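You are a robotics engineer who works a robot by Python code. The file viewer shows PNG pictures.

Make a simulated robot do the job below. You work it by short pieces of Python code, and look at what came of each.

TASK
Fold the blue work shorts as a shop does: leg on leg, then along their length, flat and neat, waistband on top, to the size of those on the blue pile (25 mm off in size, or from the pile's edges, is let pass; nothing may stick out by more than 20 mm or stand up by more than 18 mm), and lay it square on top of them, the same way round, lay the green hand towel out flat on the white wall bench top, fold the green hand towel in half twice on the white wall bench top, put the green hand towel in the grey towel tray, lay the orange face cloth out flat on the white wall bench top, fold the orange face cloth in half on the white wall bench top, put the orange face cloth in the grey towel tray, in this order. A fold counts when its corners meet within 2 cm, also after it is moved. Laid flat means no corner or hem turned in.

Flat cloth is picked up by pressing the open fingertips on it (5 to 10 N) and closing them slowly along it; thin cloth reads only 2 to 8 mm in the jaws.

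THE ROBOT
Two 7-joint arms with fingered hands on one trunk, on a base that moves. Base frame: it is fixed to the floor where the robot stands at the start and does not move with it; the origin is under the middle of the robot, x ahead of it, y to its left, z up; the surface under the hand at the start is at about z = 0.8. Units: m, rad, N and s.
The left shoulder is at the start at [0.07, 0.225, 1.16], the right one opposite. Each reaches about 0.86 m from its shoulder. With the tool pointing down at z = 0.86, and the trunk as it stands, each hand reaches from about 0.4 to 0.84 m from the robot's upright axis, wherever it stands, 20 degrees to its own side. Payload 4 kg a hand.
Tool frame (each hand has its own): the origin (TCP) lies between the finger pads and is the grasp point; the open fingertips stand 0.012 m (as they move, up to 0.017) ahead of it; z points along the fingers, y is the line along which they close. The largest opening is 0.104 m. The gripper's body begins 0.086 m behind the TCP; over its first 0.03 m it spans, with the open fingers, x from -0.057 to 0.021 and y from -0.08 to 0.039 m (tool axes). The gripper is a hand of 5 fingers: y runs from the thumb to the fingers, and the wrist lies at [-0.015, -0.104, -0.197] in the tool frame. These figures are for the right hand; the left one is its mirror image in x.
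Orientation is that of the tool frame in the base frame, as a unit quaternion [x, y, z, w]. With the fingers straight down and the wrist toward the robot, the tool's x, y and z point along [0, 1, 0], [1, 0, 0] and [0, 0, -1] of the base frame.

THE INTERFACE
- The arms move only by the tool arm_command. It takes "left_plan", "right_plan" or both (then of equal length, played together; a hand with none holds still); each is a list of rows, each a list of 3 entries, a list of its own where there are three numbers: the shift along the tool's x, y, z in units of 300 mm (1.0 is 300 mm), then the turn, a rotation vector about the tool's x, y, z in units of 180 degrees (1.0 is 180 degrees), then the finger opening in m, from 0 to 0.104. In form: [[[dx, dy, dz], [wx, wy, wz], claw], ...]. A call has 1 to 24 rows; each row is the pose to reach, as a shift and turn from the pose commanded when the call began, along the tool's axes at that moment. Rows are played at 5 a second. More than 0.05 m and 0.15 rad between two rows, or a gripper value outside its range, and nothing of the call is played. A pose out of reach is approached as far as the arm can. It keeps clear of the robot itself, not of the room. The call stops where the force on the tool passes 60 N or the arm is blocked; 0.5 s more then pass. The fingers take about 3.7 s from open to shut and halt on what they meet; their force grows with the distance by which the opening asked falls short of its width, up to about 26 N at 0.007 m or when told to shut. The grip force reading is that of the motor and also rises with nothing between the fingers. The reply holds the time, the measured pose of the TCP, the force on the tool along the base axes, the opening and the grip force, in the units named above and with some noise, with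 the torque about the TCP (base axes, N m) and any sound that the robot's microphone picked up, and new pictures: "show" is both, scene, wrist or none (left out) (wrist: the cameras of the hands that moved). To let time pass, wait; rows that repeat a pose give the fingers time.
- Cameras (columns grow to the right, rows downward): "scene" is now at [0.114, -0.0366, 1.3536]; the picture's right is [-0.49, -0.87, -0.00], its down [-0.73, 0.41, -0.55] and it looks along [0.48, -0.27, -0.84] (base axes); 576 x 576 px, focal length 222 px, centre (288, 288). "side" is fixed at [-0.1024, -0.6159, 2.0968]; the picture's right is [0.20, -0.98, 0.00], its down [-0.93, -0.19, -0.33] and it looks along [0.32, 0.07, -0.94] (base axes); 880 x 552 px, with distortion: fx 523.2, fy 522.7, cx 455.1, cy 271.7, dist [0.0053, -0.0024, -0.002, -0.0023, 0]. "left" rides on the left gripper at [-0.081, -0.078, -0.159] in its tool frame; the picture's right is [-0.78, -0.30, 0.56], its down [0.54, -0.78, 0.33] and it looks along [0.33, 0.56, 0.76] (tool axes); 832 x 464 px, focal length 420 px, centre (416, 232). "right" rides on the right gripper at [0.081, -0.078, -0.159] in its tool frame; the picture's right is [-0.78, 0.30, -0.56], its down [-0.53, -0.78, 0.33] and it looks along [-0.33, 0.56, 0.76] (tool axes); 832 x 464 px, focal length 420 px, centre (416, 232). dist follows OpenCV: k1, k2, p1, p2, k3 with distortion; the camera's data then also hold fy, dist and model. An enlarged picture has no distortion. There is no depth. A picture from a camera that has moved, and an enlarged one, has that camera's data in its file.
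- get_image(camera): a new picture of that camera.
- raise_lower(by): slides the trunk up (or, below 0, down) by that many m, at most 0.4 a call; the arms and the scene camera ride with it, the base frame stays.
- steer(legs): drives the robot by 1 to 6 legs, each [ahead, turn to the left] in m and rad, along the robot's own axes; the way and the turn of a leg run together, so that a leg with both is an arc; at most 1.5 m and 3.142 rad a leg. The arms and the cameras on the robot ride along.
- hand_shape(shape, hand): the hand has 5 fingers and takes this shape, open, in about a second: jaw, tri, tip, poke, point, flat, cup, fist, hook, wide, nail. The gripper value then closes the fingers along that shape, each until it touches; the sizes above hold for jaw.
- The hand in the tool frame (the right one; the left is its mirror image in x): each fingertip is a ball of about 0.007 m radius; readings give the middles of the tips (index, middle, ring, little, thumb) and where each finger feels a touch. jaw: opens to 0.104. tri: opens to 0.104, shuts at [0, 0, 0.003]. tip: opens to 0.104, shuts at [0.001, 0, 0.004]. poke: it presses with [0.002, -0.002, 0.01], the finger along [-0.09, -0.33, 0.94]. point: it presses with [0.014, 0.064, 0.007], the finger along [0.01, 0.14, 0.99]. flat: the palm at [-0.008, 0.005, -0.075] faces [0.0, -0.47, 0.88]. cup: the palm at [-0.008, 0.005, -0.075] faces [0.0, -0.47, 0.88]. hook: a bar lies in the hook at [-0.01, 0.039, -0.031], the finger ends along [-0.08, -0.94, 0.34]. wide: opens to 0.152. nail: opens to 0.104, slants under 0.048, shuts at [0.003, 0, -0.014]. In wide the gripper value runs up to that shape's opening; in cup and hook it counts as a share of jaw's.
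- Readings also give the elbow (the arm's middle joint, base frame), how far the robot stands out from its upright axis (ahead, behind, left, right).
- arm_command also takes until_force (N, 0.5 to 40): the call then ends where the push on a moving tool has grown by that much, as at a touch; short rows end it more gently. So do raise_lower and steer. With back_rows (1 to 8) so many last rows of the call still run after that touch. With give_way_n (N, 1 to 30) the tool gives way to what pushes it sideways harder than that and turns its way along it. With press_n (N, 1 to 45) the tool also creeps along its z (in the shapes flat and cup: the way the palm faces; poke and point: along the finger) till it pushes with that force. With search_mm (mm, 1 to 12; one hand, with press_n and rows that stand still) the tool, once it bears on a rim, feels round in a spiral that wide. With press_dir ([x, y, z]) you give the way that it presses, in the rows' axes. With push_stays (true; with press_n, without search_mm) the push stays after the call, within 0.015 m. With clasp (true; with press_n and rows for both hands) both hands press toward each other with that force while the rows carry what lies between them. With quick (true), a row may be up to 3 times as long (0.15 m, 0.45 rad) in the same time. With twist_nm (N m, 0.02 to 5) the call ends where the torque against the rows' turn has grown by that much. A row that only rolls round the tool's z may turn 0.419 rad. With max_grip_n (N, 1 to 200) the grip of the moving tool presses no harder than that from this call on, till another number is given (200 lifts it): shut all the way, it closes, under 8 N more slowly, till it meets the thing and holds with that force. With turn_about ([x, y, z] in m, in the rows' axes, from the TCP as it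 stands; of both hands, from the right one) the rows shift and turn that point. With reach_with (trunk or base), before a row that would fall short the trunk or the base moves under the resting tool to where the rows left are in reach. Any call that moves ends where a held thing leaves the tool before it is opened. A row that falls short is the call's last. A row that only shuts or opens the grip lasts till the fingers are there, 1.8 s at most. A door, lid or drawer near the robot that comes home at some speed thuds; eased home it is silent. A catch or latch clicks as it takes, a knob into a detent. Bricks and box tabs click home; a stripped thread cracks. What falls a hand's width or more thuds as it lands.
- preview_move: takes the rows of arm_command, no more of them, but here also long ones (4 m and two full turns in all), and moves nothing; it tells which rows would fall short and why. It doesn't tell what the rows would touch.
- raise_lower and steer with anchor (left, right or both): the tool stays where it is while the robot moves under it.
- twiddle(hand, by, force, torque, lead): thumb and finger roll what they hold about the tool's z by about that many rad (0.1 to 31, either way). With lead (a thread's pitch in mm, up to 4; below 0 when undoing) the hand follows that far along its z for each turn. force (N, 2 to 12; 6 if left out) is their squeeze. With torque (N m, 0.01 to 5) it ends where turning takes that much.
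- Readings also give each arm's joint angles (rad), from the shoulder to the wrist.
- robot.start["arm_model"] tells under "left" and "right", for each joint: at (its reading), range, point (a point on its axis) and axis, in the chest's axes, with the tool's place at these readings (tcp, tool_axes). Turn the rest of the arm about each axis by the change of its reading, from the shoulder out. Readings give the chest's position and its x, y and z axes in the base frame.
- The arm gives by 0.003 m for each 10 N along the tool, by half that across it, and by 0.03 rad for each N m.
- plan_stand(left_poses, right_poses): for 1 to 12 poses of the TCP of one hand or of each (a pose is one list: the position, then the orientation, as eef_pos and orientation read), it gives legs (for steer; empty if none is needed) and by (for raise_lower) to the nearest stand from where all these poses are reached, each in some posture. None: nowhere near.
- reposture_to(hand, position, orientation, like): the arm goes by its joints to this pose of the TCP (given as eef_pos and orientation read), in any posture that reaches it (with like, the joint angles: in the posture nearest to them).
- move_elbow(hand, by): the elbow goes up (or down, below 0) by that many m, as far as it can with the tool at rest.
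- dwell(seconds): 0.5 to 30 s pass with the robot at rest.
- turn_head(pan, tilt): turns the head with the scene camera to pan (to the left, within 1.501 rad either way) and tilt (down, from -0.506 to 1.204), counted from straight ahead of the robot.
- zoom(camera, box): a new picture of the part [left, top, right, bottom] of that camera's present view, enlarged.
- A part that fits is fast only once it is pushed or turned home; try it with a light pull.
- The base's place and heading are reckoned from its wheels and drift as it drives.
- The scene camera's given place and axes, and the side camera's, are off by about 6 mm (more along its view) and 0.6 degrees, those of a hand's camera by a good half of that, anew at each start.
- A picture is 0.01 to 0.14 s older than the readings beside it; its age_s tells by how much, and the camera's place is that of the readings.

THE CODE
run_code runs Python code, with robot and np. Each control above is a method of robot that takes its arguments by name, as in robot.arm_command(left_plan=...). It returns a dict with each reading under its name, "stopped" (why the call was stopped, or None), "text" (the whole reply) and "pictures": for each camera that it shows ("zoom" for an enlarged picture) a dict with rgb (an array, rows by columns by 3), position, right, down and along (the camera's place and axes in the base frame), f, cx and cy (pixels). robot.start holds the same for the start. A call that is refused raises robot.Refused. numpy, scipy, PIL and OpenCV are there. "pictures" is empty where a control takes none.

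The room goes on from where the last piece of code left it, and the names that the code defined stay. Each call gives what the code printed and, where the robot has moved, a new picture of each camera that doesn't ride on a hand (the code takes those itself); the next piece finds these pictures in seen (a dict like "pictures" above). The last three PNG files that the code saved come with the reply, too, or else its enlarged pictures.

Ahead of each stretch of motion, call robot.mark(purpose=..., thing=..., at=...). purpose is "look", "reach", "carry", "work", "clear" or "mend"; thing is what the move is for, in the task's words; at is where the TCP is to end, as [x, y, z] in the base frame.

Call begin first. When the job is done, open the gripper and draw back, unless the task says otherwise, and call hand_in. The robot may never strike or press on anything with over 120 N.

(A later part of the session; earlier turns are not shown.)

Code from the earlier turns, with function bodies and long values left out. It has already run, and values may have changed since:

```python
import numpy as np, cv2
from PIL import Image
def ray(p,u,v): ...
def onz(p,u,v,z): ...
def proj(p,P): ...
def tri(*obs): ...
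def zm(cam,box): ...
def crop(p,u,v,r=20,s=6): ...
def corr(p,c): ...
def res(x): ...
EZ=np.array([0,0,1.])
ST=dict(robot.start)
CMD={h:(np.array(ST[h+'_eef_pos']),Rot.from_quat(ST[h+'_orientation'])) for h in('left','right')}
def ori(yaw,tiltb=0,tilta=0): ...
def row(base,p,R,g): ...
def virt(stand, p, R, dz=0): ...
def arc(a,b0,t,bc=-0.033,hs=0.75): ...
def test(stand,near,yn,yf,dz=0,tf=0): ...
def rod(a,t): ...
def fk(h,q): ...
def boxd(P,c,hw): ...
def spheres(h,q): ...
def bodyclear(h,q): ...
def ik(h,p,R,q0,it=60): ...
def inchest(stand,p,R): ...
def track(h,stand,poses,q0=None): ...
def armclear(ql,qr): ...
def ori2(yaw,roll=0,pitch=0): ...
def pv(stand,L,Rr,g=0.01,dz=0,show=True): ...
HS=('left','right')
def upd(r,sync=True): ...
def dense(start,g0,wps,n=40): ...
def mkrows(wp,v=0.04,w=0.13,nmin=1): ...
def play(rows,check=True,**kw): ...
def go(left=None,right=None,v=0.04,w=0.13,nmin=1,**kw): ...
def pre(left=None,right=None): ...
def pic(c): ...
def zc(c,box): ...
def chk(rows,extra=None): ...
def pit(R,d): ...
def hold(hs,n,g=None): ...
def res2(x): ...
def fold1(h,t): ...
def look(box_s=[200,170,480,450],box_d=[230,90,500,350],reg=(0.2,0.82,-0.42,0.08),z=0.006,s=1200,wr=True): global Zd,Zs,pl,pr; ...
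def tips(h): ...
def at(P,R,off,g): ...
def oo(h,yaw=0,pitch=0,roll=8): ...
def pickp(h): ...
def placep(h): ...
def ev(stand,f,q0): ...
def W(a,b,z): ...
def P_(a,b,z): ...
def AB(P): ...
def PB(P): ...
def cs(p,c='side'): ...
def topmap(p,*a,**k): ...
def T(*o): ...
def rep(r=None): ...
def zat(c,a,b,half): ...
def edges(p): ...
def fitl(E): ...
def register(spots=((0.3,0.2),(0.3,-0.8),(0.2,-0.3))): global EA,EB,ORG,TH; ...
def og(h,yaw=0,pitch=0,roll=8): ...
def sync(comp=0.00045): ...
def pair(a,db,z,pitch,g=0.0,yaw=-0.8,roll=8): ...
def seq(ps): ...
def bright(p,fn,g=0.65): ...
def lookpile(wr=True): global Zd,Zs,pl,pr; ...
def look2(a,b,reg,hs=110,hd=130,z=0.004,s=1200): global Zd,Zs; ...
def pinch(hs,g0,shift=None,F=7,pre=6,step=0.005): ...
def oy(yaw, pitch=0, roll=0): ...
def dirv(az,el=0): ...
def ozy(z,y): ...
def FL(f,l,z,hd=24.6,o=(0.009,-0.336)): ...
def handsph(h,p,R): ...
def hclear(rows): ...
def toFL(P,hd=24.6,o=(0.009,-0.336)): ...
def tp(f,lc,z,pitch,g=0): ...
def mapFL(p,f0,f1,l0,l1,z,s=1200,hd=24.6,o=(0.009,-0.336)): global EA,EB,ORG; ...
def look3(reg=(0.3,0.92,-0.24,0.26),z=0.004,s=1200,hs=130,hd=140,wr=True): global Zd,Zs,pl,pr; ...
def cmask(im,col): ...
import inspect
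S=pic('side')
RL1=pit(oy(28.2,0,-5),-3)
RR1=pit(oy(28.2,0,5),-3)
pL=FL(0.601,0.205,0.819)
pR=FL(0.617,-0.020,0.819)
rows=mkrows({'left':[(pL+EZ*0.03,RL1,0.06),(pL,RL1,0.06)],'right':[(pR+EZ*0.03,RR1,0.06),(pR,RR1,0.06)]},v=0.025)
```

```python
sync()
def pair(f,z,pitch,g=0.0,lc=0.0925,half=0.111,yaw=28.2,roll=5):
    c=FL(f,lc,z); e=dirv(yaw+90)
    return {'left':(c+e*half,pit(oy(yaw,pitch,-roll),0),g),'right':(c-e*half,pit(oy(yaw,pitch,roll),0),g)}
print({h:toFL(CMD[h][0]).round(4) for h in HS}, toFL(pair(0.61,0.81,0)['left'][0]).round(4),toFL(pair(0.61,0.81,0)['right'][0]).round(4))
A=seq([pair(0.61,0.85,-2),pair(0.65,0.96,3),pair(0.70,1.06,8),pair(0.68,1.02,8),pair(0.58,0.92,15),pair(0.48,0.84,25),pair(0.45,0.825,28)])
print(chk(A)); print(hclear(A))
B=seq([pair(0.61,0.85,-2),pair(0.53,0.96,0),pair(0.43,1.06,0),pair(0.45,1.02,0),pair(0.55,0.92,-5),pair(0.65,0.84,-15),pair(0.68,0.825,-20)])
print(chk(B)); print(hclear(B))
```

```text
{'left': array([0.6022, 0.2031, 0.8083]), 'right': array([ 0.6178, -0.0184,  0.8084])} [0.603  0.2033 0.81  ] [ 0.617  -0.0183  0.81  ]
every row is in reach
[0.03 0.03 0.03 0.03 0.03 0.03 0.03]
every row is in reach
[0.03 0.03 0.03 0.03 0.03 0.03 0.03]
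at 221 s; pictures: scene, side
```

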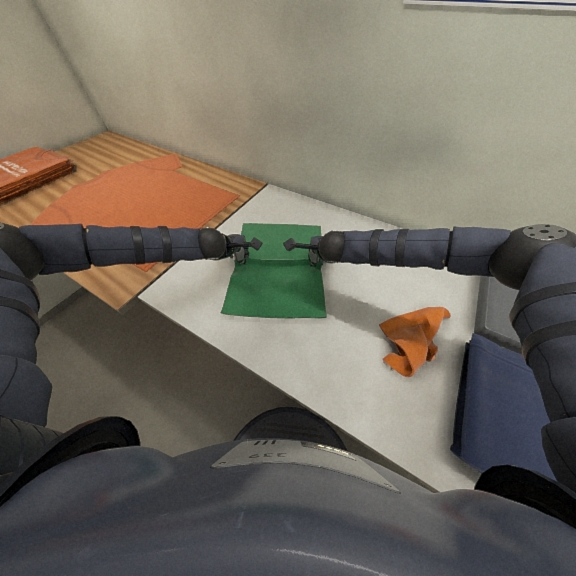

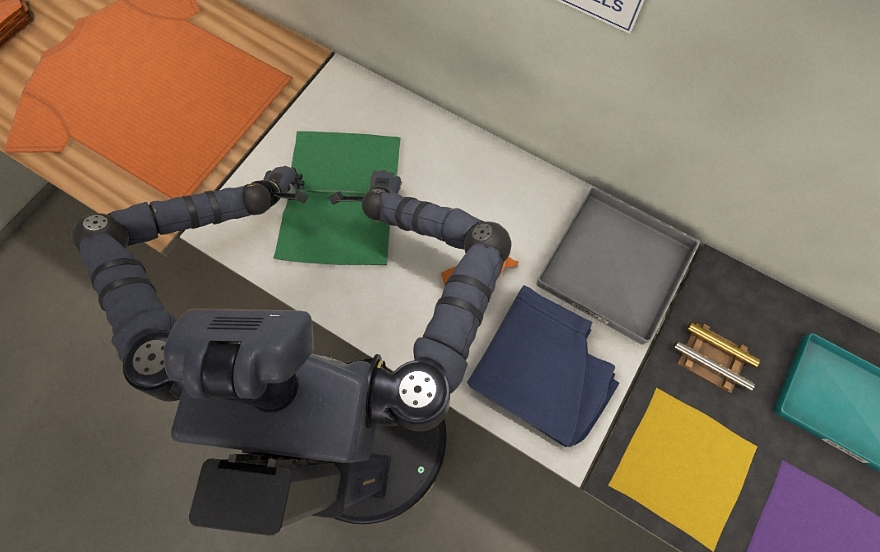

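```python
def opp(fc,lc,z,tilt,farhand='left',sp=0.075,yaw=28.2,g=0.0,p0=-2):
    # tilt>0: fingertips point toward +lat (left)
    c=FL(fc,lc,z); e=dirv(yaw); s=1 if farhand=='left' else -1
    return {'left':(c+e*sp*s,oy(yaw-90,-tilt+p0),g),'right':(c-e*sp*s,oy(yaw+90,tilt+p0),g)}
for fh in ('left','right'):
  for fc in (0.55,0.60,0.64):
    A=seq([pair(0.5,0.9,10),opp(fc,0.09,0.87,0,fh),opp(fc,0.09,0.813,0,fh),opp(fc,0.13,0.99,0,fh),opp(fc,0.05,0.89,12,fh),opp(fc,-0.02,0.83,22,fh)])
    try: print(fh,fc,chk(A)); print(hclear(A))
    except Exception as e: print(e)
```

```text
left 0.55 every row is in reach
[0.03  0.059 0.059 0.059 0.059 0.059]
left 0.6 left hand would fall short: row 6 (row 6: the arm is stretched; short by 0.061 m and 0.14 rad; no clear posture reaches the last pose from here; it does with the base 0.1 m ahead and 0.0 to the left; it does with the tool turned by [0.052, -0.471, -0.209] rad 
[0.03  0.059 0.059 0.059 0.059 0.059]
left 0.64 left hand would fall short: row 2, 3, 4, 5, 6 (row 2: the arm is stretched; short by 0.014 m and 0.087 rad; no clear posture reaches the last pose from here; it does with the base 0.2 m ahead and 0.0 to the left and the trunk moved by -0.3; with reach_with the
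[0.03  0.059 0.059 0.059 0.059 0.059]
right 0.55 every row is in reach
[0.03  0.059 0.059 0.059 0.059 0.059]
right 0.6 right hand would fall short: row 2, 3, 4, 5, 6 (row 2: the arm is stretched; short by 0.017 m and 0.14 rad; the last pose is in reach with the trunk moved by -0.1 m; with reach_with the robot looks for a place from which the rows are in reach)
[0.03  0.059 0.059 0.059 0.059 0.059]
right 0.64 left hand would fall short: row 6 (row 6: the arm would meet the other arm; short by 0.006 m and 0.017 rad; the last pose is in reach with the trunk moved by -0.2 m; with reach_with the robot looks for a place from which the rows are in reach)
right hand would fall short: row 2, 3, 4, 5, 6 (row 2: the arm is stretched; short by 0.041 m and 0.262 rad; no clear posture reaches the last pose from here; it does with the base 0.1 m ahead and 0.0 to the left and the trunk moved by -0.15; with reach_with t
[0.03  0.059 0.059 0.059 0.059 0.059]
at 221 s; pictures: scene, side
```

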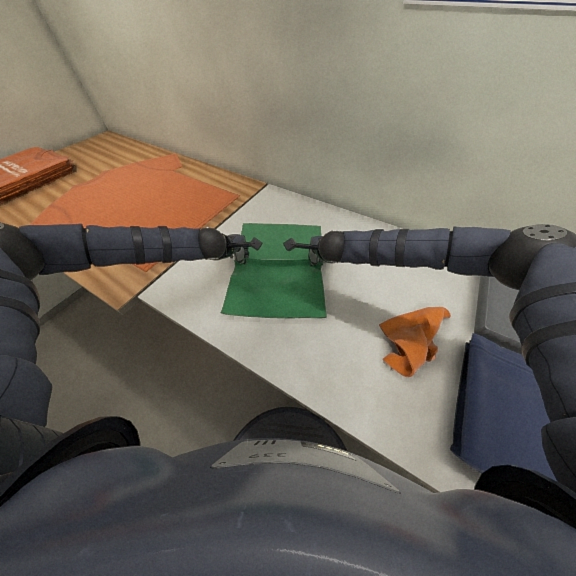

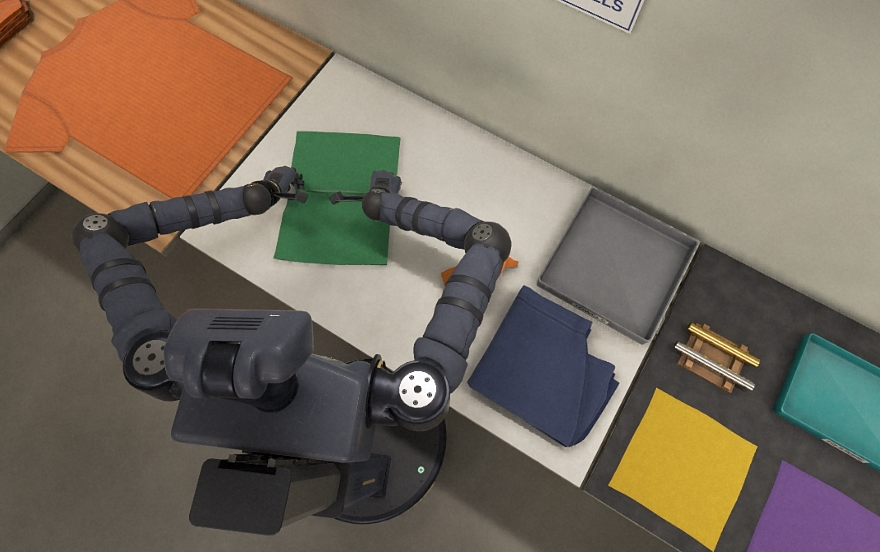

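```python
A=seq([pair(0.61,0.835,-3),pair(0.62,0.93,-1),pair(0.655,1.02,2),pair(0.68,1.045,4)])
robot.mark(purpose='work',thing='green hand towel',at=[float(x) for x in A['right'][-1][0]])
r=go(A['left'],A['right'],v=0.025); rep(r)
Zs=zc('scene',[200,170,360,330]); Zd=zat('side',0.55,0.0,140)
pl=pic('left'); pr=pic('right')
bright({'rgb':np.vstack([pl['rgb'],pr['rgb']])},'a.png',0.9)
bright(Zs,'b.png',0.8); bright(Zd,'c.png',0.8)
```

```text
left [0.5385 0.1308 1.0427] F [ 0.8 -0.7 -1.3] open 0.0084 gf 25.9 q [ 1.84  0.73 -1.77  1.52  1.25 -1.06  1.  ]
right [ 0.6436 -0.066   1.0432] F [-1.3 -0.5 -0.8] open 0.0072 gf 26.0 q [ 1.8   0.3  -1.72  1.28  1.25 -1.08  1.08]
t 224.0 stopped None chest [ 0.009 -0.335  1.162] hd 24.6
at 224 s; pictures: scene, side, a.png, b.png, c.png
```

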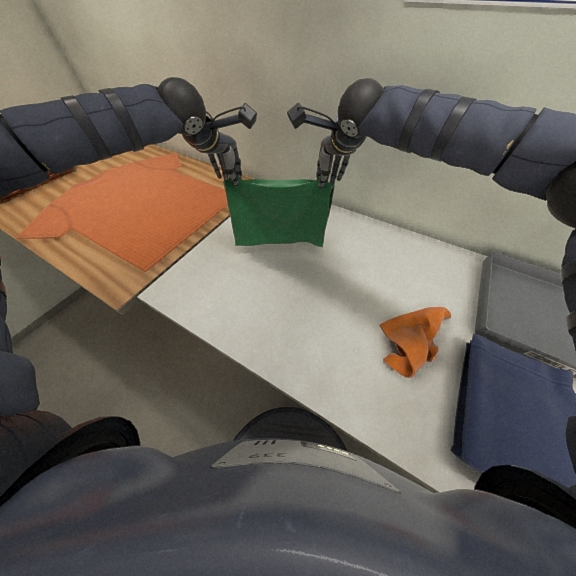

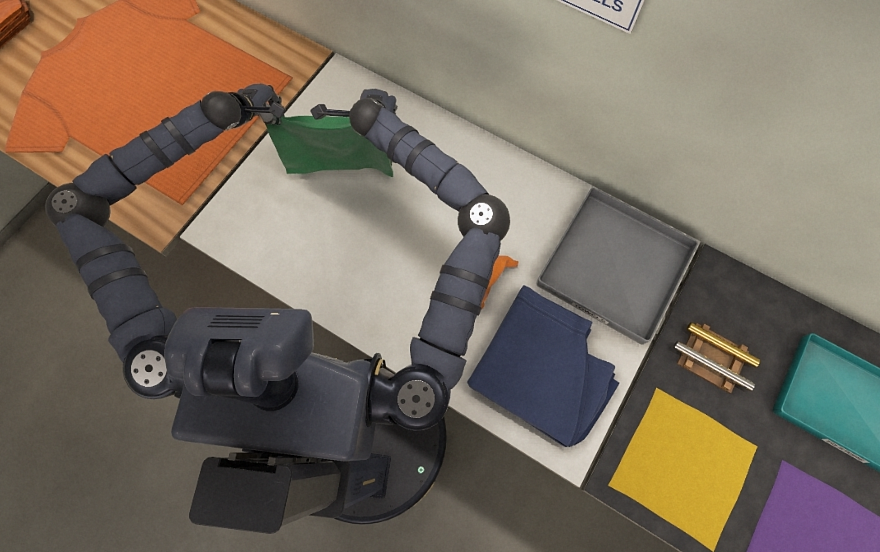

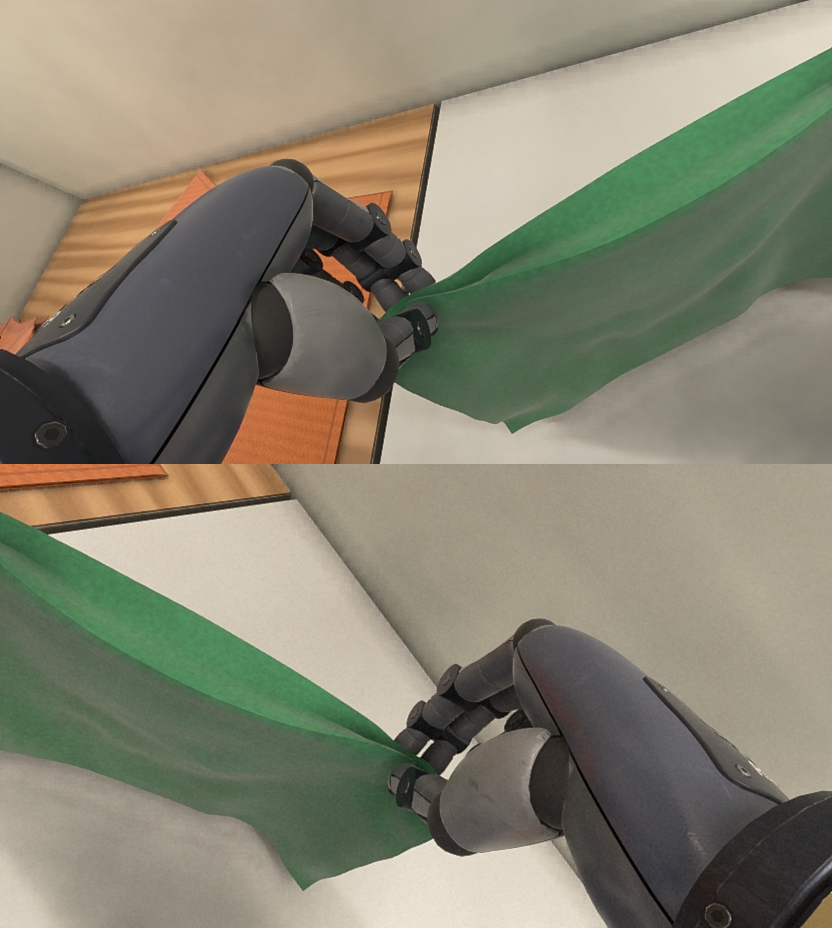

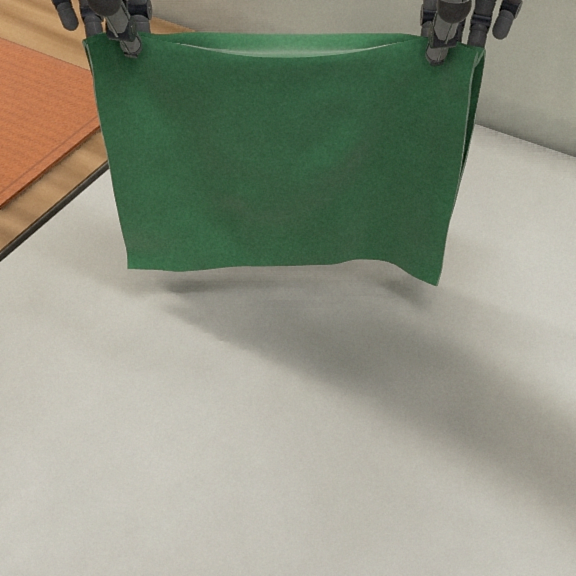

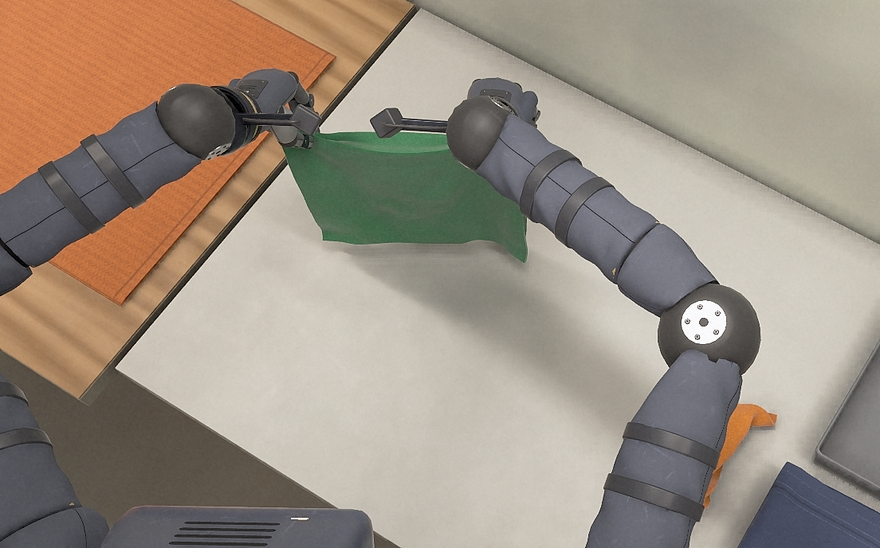

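```python
def TF(*o):
    X,e=tri(*o); print(toFL(X).round(4),np.round(e,4)); return toFL(X)
TF((Zs,438,287),(Zd,525,262),(pr,303,425))
TF((Zs,128,268),(Zd,324,240),(pl,511,433))
TF((Zs,380,260),(Zd,485,240),(pr,250,352))
Z2=zc('scene',[290,170,350,260]); bright(Z2,'a.png',0.7)
Z3=zc('scene',[215,170,275,260]); bright(Z3,'b.png',0.7)
```

```text
[ 0.6611 -0.0447  0.8271] [0.0018 0.0077 0.006 ]
[0.6476 0.2403 0.839 ] [0.0004 0.0013 0.0016]
[0.6911 0.0169 0.8259] [0.0075 0.009  0.0068]
at 227 s; pictures: a.png, b.png
```

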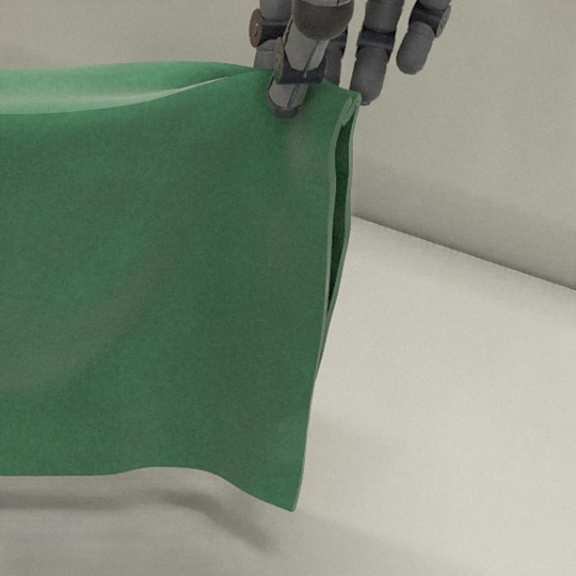

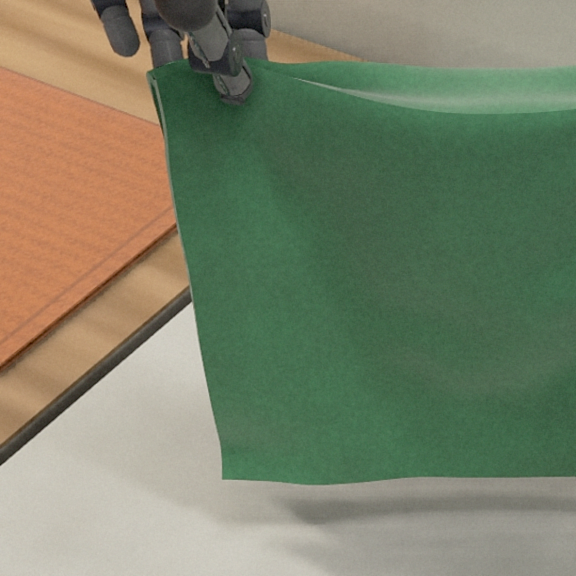

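```python
A=seq([pair(0.665,1.02,5,lc=0.088),pair(0.60,0.995,9,lc=0.085),pair(0.52,0.92,16,lc=0.08),pair(0.457,0.848,25,lc=0.076),pair(0.435,0.827,28,lc=0.075)])
robot.mark(purpose='work',thing='green hand towel',at=[float(x) for x in A['right'][-1][0]])
r=go(A['left'],A['right'],v=0.018); rep(r)
look3(reg=(0.3,0.8,-0.2,0.35),z=0.008,s=1400)
```

```text
left [0.3198 0.0102 0.827 ] F [0.6 0.6 1.4] open 0.0072 gf 25.4 q [ 1.18  0.98 -2.12  2.39 -0.4  -1.47  2.02]
right [ 0.4249 -0.1851  0.8282] F [-1.2 -0.2 -0.5] open 0.0034 gf 26.0 q [ 1.34  0.42 -2.18  2.23 -0.12 -1.65  2.13]
t 231.9 stopped None chest [ 0.009 -0.336  1.162] hd 24.6
at 232 s; pictures: scene, side, b.png, a.png
```

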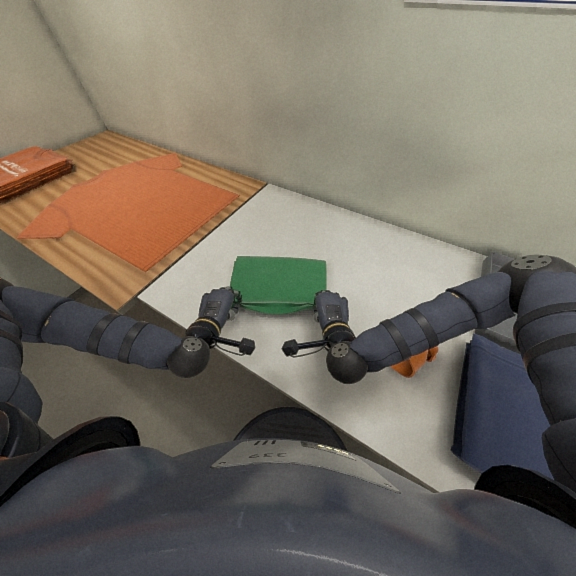

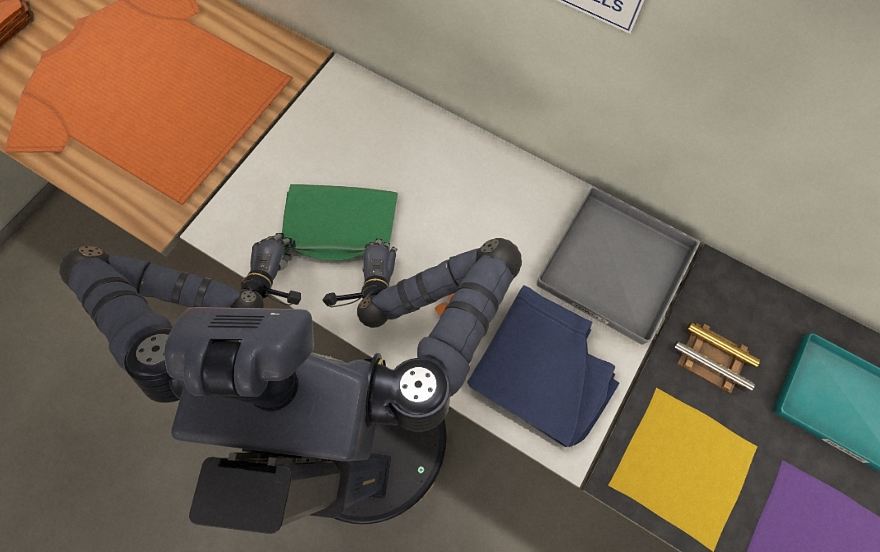

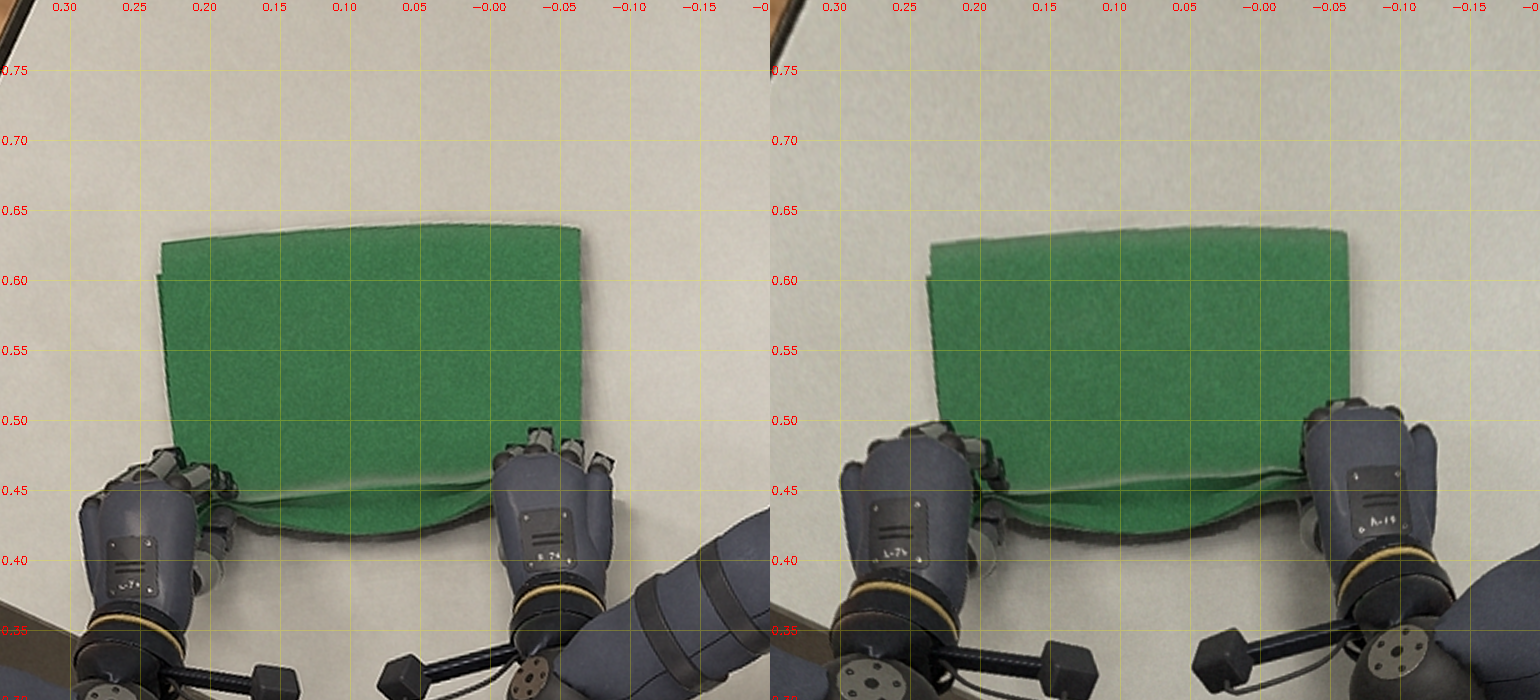

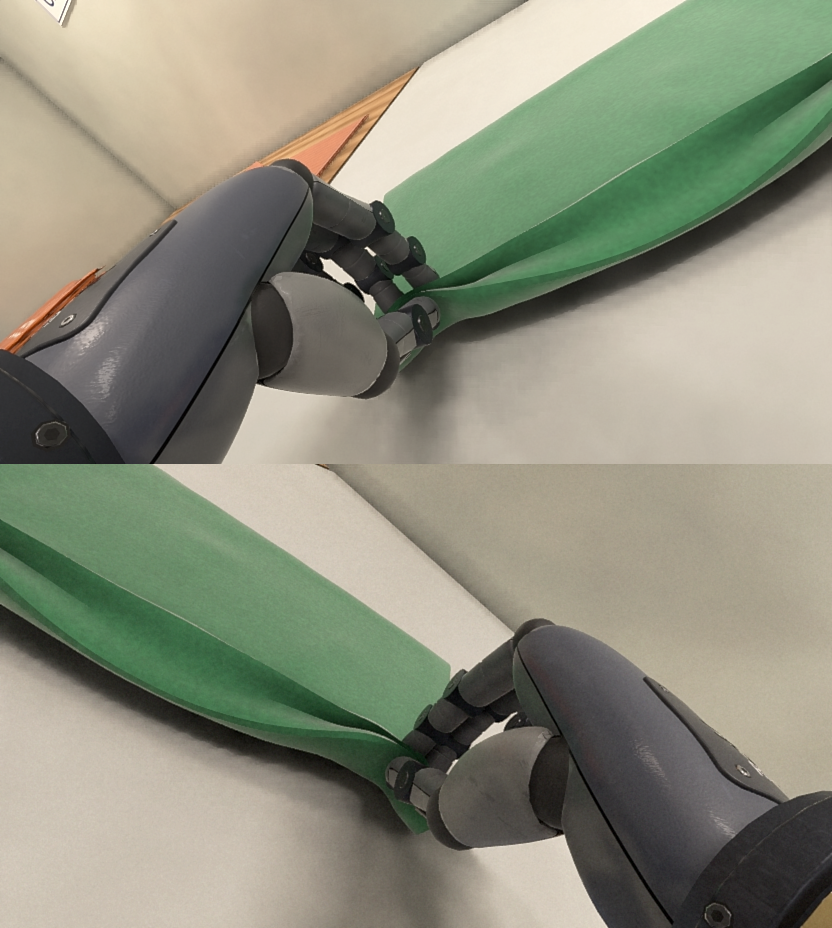

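```python
def zFL(cam,f,l,half,z=0.808):
    p=pic(cam); u,v=proj(p,FL(f,l,z))[:2] if np.ndim(proj(p,FL(f,l,z)))==1 else proj(p,FL(f,l,z))[0][:2]
    k=p['rgb'].shape[1]/p['rgb'].shape[0]
    return zc(cam,[int(u-half*k),int(v-half),int(u+half*k),int(v+half)])
Za=zFL('scene',0.53,0.08,58); Zb=zFL('side',0.53,0.08,50)
bright(Za,'a.png',0.7); bright(Zb,'b.png',0.7)
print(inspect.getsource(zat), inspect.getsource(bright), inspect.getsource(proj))
```

```text
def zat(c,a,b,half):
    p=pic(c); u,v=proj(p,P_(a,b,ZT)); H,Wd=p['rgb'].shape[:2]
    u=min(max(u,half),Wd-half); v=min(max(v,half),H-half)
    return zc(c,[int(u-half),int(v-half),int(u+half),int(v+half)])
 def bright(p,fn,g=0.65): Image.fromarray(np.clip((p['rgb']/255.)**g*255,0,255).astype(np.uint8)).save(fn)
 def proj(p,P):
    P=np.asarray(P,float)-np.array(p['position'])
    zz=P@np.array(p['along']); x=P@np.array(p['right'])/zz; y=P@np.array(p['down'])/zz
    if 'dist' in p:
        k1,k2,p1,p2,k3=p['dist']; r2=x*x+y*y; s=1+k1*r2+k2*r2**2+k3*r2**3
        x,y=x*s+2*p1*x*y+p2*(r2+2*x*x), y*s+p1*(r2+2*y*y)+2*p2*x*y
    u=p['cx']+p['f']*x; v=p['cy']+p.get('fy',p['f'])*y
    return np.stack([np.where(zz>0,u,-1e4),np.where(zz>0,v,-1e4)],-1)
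at 232 s; pictures: a.png, b.png
```

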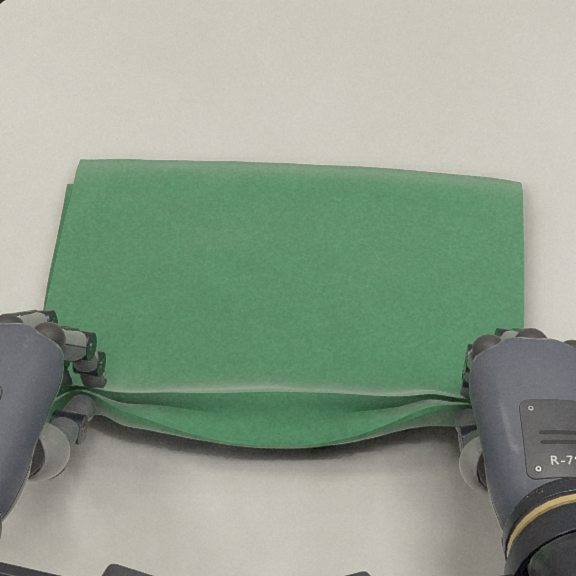

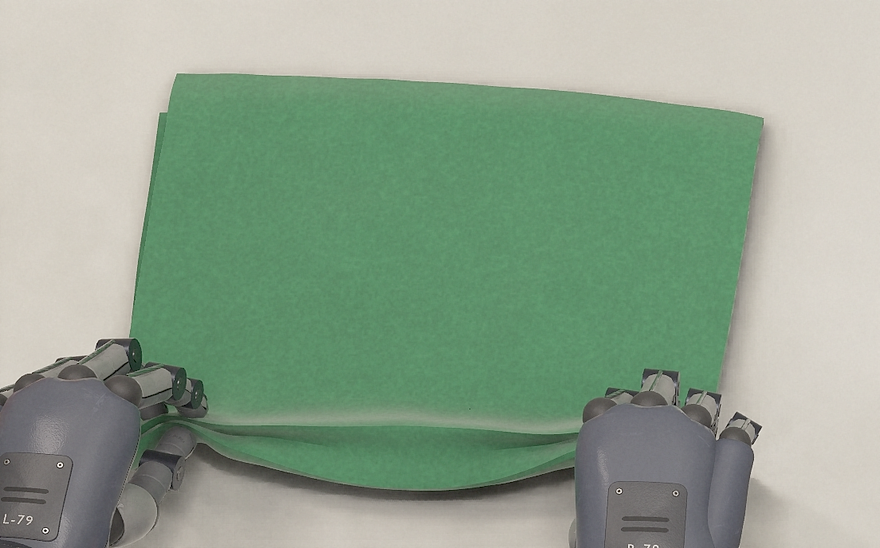

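```python
def foff(h,g): return np.array([-0.011*(1 if h=='right' else -1),0.007+g/2,0.004])
rows={}
for h in HS:
    p,R=CMD[h]; g0=ST[h+'_opening']; P=p+R.apply(foff(h,g0)); print(h,toFL(P).round(4),[toFL(t).round(3) for t in tips(h)])
    n=9; rows[h]=[]
    for k in range(1,n+1):
        s=k/n; g=g0+(0.055-g0)*s; Rk=oy(28.2,28-22*s,5 if h=='right' else -5)
        rows[h].append(at(P+EZ*0.012*s,Rk,foff(h,g),g))
    print([round(float((p+R.apply([0,-0.008-g/2,0.003]))[2]),4) for p,R,g in rows[h]])
robot.mark(purpose='clear',thing='green hand towel',at=[float(x) for x in rows['right'][-1][0]])
r=play(rows); rep(r)
look3(reg=(0.3,0.8,-0.2,0.35),z=0.008,s=1400)
Zb=zFL('side',0.53,0.08,50); bright(Zb,'c.png',0.7)
```

```text
left [0.439  0.1971 0.8276] [array([0.443, 0.178, 0.831]), array([0.441, 0.198, 0.829]), array([0.433, 0.214, 0.828]), array([0.427, 0.229, 0.838]), array([0.426, 0.182, 0.826])]
[0.8188, 0.8192, 0.82, 0.8212, 0.8229, 0.825, 0.8276, 0.8307, 0.8342]
right [ 0.4526 -0.0457  0.8267] [array([ 0.456, -0.034,  0.83 ]), array([ 0.452, -0.046,  0.829]), array([ 0.448, -0.063,  0.828]), array([ 0.445, -0.08 ,  0.839]), array([ 0.439, -0.032,  0.826])]
[0.8194, 0.8195, 0.82, 0.821, 0.8225, 0.8244, 0.8269, 0.8299, 0.8333]
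left [0.3002 0.     0.8409] F [ 0.7  0.8 -0.4] open 0.0528 gf 0.2 q [ 1.41  1.04 -2.02  2.46  0.27 -1.3   1.84]
right [ 0.4034 -0.1969  0.8419] F [ 1.4  0.  -1.2] open 0.0524 gf 0.0 q [ 1.45  0.5  -1.99  2.29  0.43 -1.45  1.98]
t 234.3 stopped None chest [ 0.009 -0.336  1.161] hd 24.6
at 234 s; pictures: scene, side, b.png, a.png, c.png
```

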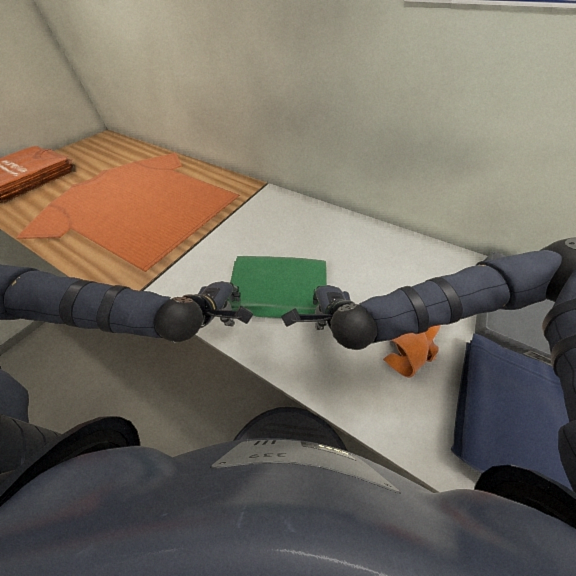

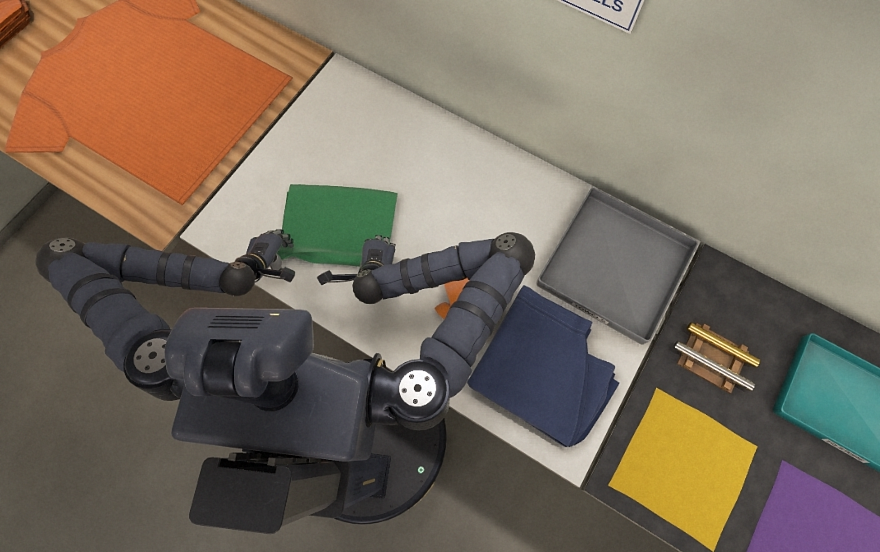

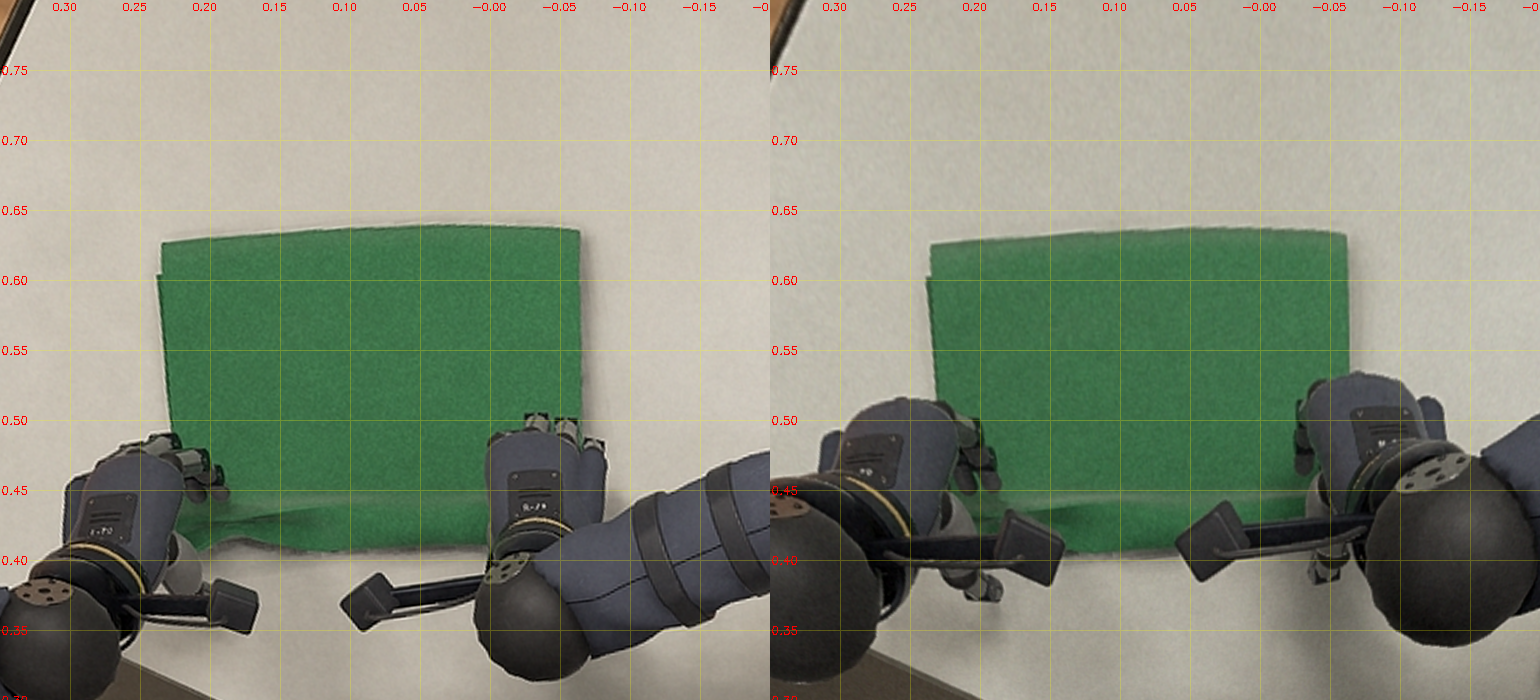

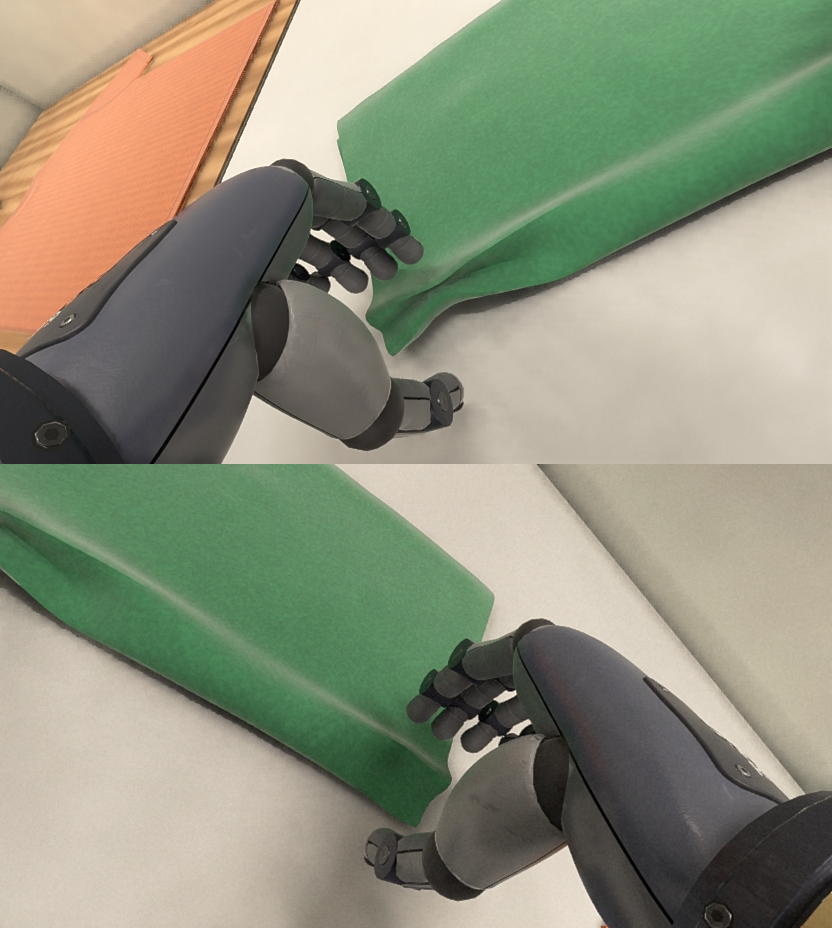

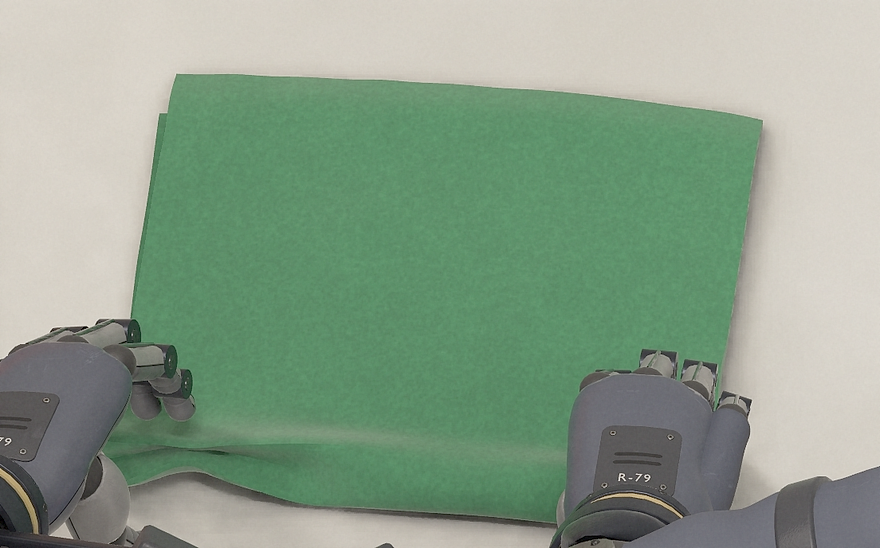

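```python
def onl(p,u,v,l):
    o,d=ray(p,u,v); a=toFL(o); b=toFL(o+d)-a; return a+b*(l-a[1])/b[1]
for l in (-0.064,-0.068,-0.072): print('R',onl(pr,452,313,l).round(3),onl(pr,416,362,l).round(3),onl(pr,452,280,l).round(3),onl(pr,493,133,l).round(3))
for l in (0.21,0.215,0.22): print('L',onl(pl,367,318,l).round(3),onl(pl,392,355,l).round(3),onl(pl,372,285,l).round(3))
print(toFL(onz(pl,338,120,0.806)),toFL(onz(pl,336,140,0.803)),toFL(onz(pr,493,133,0.806)))
Z1=zc('right',[350,90,560,380]); bright(Z1,'a.png',0.7)
Z2=zc('left',[300,100,520,380]); bright(Z2,'b.png',0.7)
Z3=zFL('side',0.60,-0.05,15); bright(Z3,'c.png',0.7)
```

```text
R [ 0.435 -0.064  0.828] [ 0.413 -0.064  0.805] [ 0.463 -0.064  0.816] [ 0.63  -0.064  0.806]
R [ 0.441 -0.068  0.821] [ 0.417 -0.068  0.796] [ 0.47  -0.068  0.808] [ 0.645 -0.068  0.797]
R [ 0.446 -0.072  0.813] [ 0.422 -0.072  0.787] [ 0.476 -0.072  0.8  ] [ 0.659 -0.072  0.788]
L [0.412 0.21  0.843] [0.398 0.21  0.826] [0.434 0.21  0.834]
L [0.417 0.215 0.836] [0.402 0.215 0.817] [0.44  0.215 0.826]
L [0.421 0.22  0.828] [0.406 0.22  0.809] [0.446 0.22  0.818]
[0.62999677 0.23605192 0.806     ] [0.6107716  0.24272825 0.803     ] [ 0.62983199 -0.06386209  0.806     ]
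at 234 s; pictures: a.png, b.png, c.png
```

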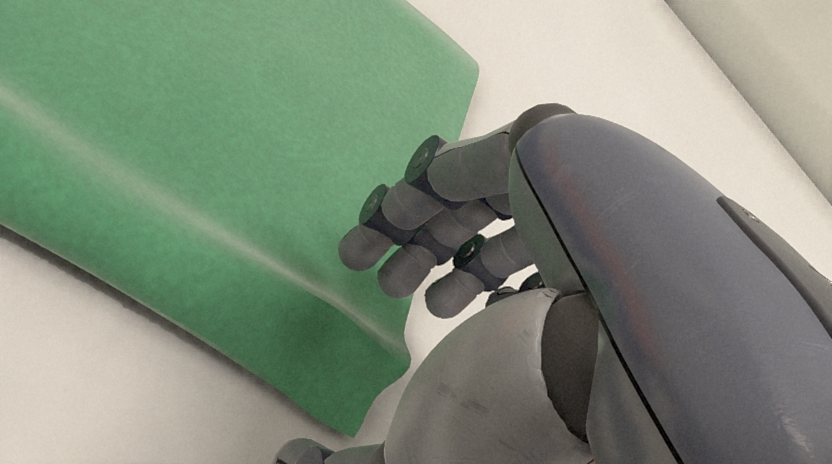

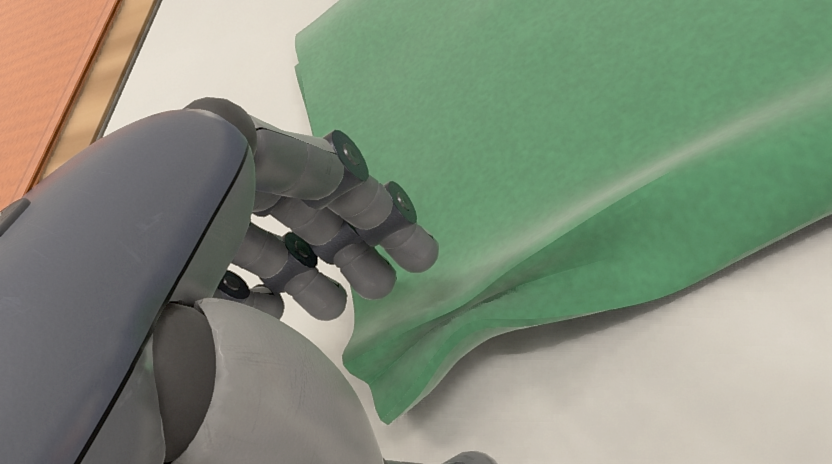

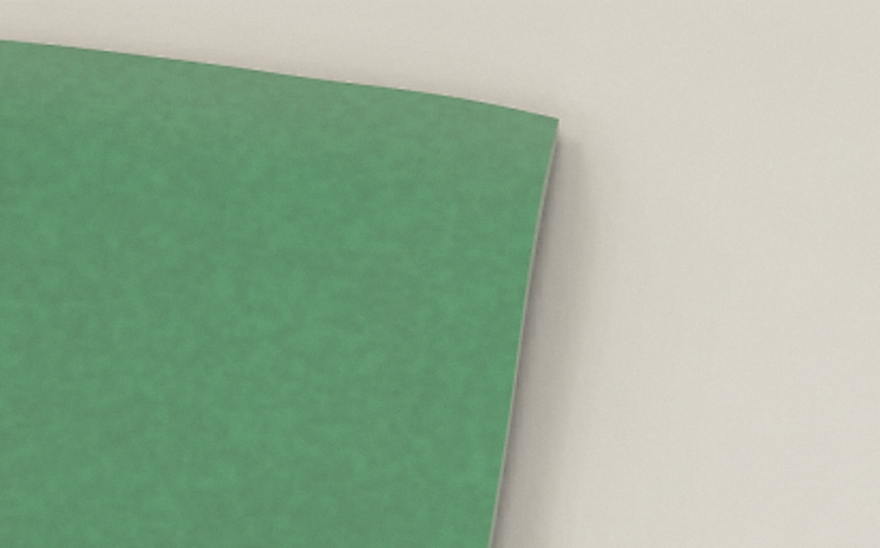

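```python
Rm={'left':oy(28.2,0,-4),'right':oy(28.2,0,4)}; g=0.055
F0={'left':FL(0.447,0.188,0.818),'right':FL(0.460,-0.038,0.818)}; dd={'left':0.024,'right':0.018}
rows=mkrows({h:[at(F0[h]+EZ*0.012,Rm[h],foff(h,g),g),at(F0[h],Rm[h],foff(h,g),g)] for h in HS},v=0.008)
for h in HS:
    rows[h]+=[at(F0[h]-dirv(28.2)*dd[h]*k/4,Rm[h],foff(h,g),g) for k in range(1,5)]
print(hclear(rows))
robot.mark(purpose='work',thing='green hand towel',at=[float(x) for x in rows['right'][-1][0]])
r=play(rows); rep(r)
for h in HS: print([toFL(t).round(3) for t in tips(h)])
look3(reg=(0.3,0.8,-0.2,0.35),z=0.008,s=1400)
Zb=zFL('side',0.53,0.08,50); bright(Zb,'c.png',0.7)
```

```text
[0.019 0.008 0.007 0.007 0.007 0.007 0.007 0.007]
left [ 0.2903 -0.0169  0.8232] F [ 2.1  1.6 -0.8] open 0.0528 gf 0.2 q [ 1.38  0.98 -2.01  2.44  0.37 -1.32  1.83]
right [ 0.3919 -0.1956  0.824 ] F [ 1.1  0.2 -0.5] open 0.0528 gf 0.1 q [ 1.44  0.47 -1.97  2.23  0.53 -1.41  1.95]
t 236.3 stopped None chest [ 0.01  -0.336  1.163] hd 24.6
[array([0.422, 0.169, 0.819]), array([0.421, 0.185, 0.818]), array([0.421, 0.203, 0.82 ]), array([0.423, 0.218, 0.832]), array([0.354, 0.171, 0.82 ])]
[array([ 0.441, -0.023,  0.819]), array([ 0.441, -0.04 ,  0.818]), array([ 0.443, -0.056,  0.822]), array([ 0.447, -0.074,  0.832]), array([ 0.372, -0.034,  0.822])]
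at 236 s; pictures: scene, side, b.png, a.png, c.png
```

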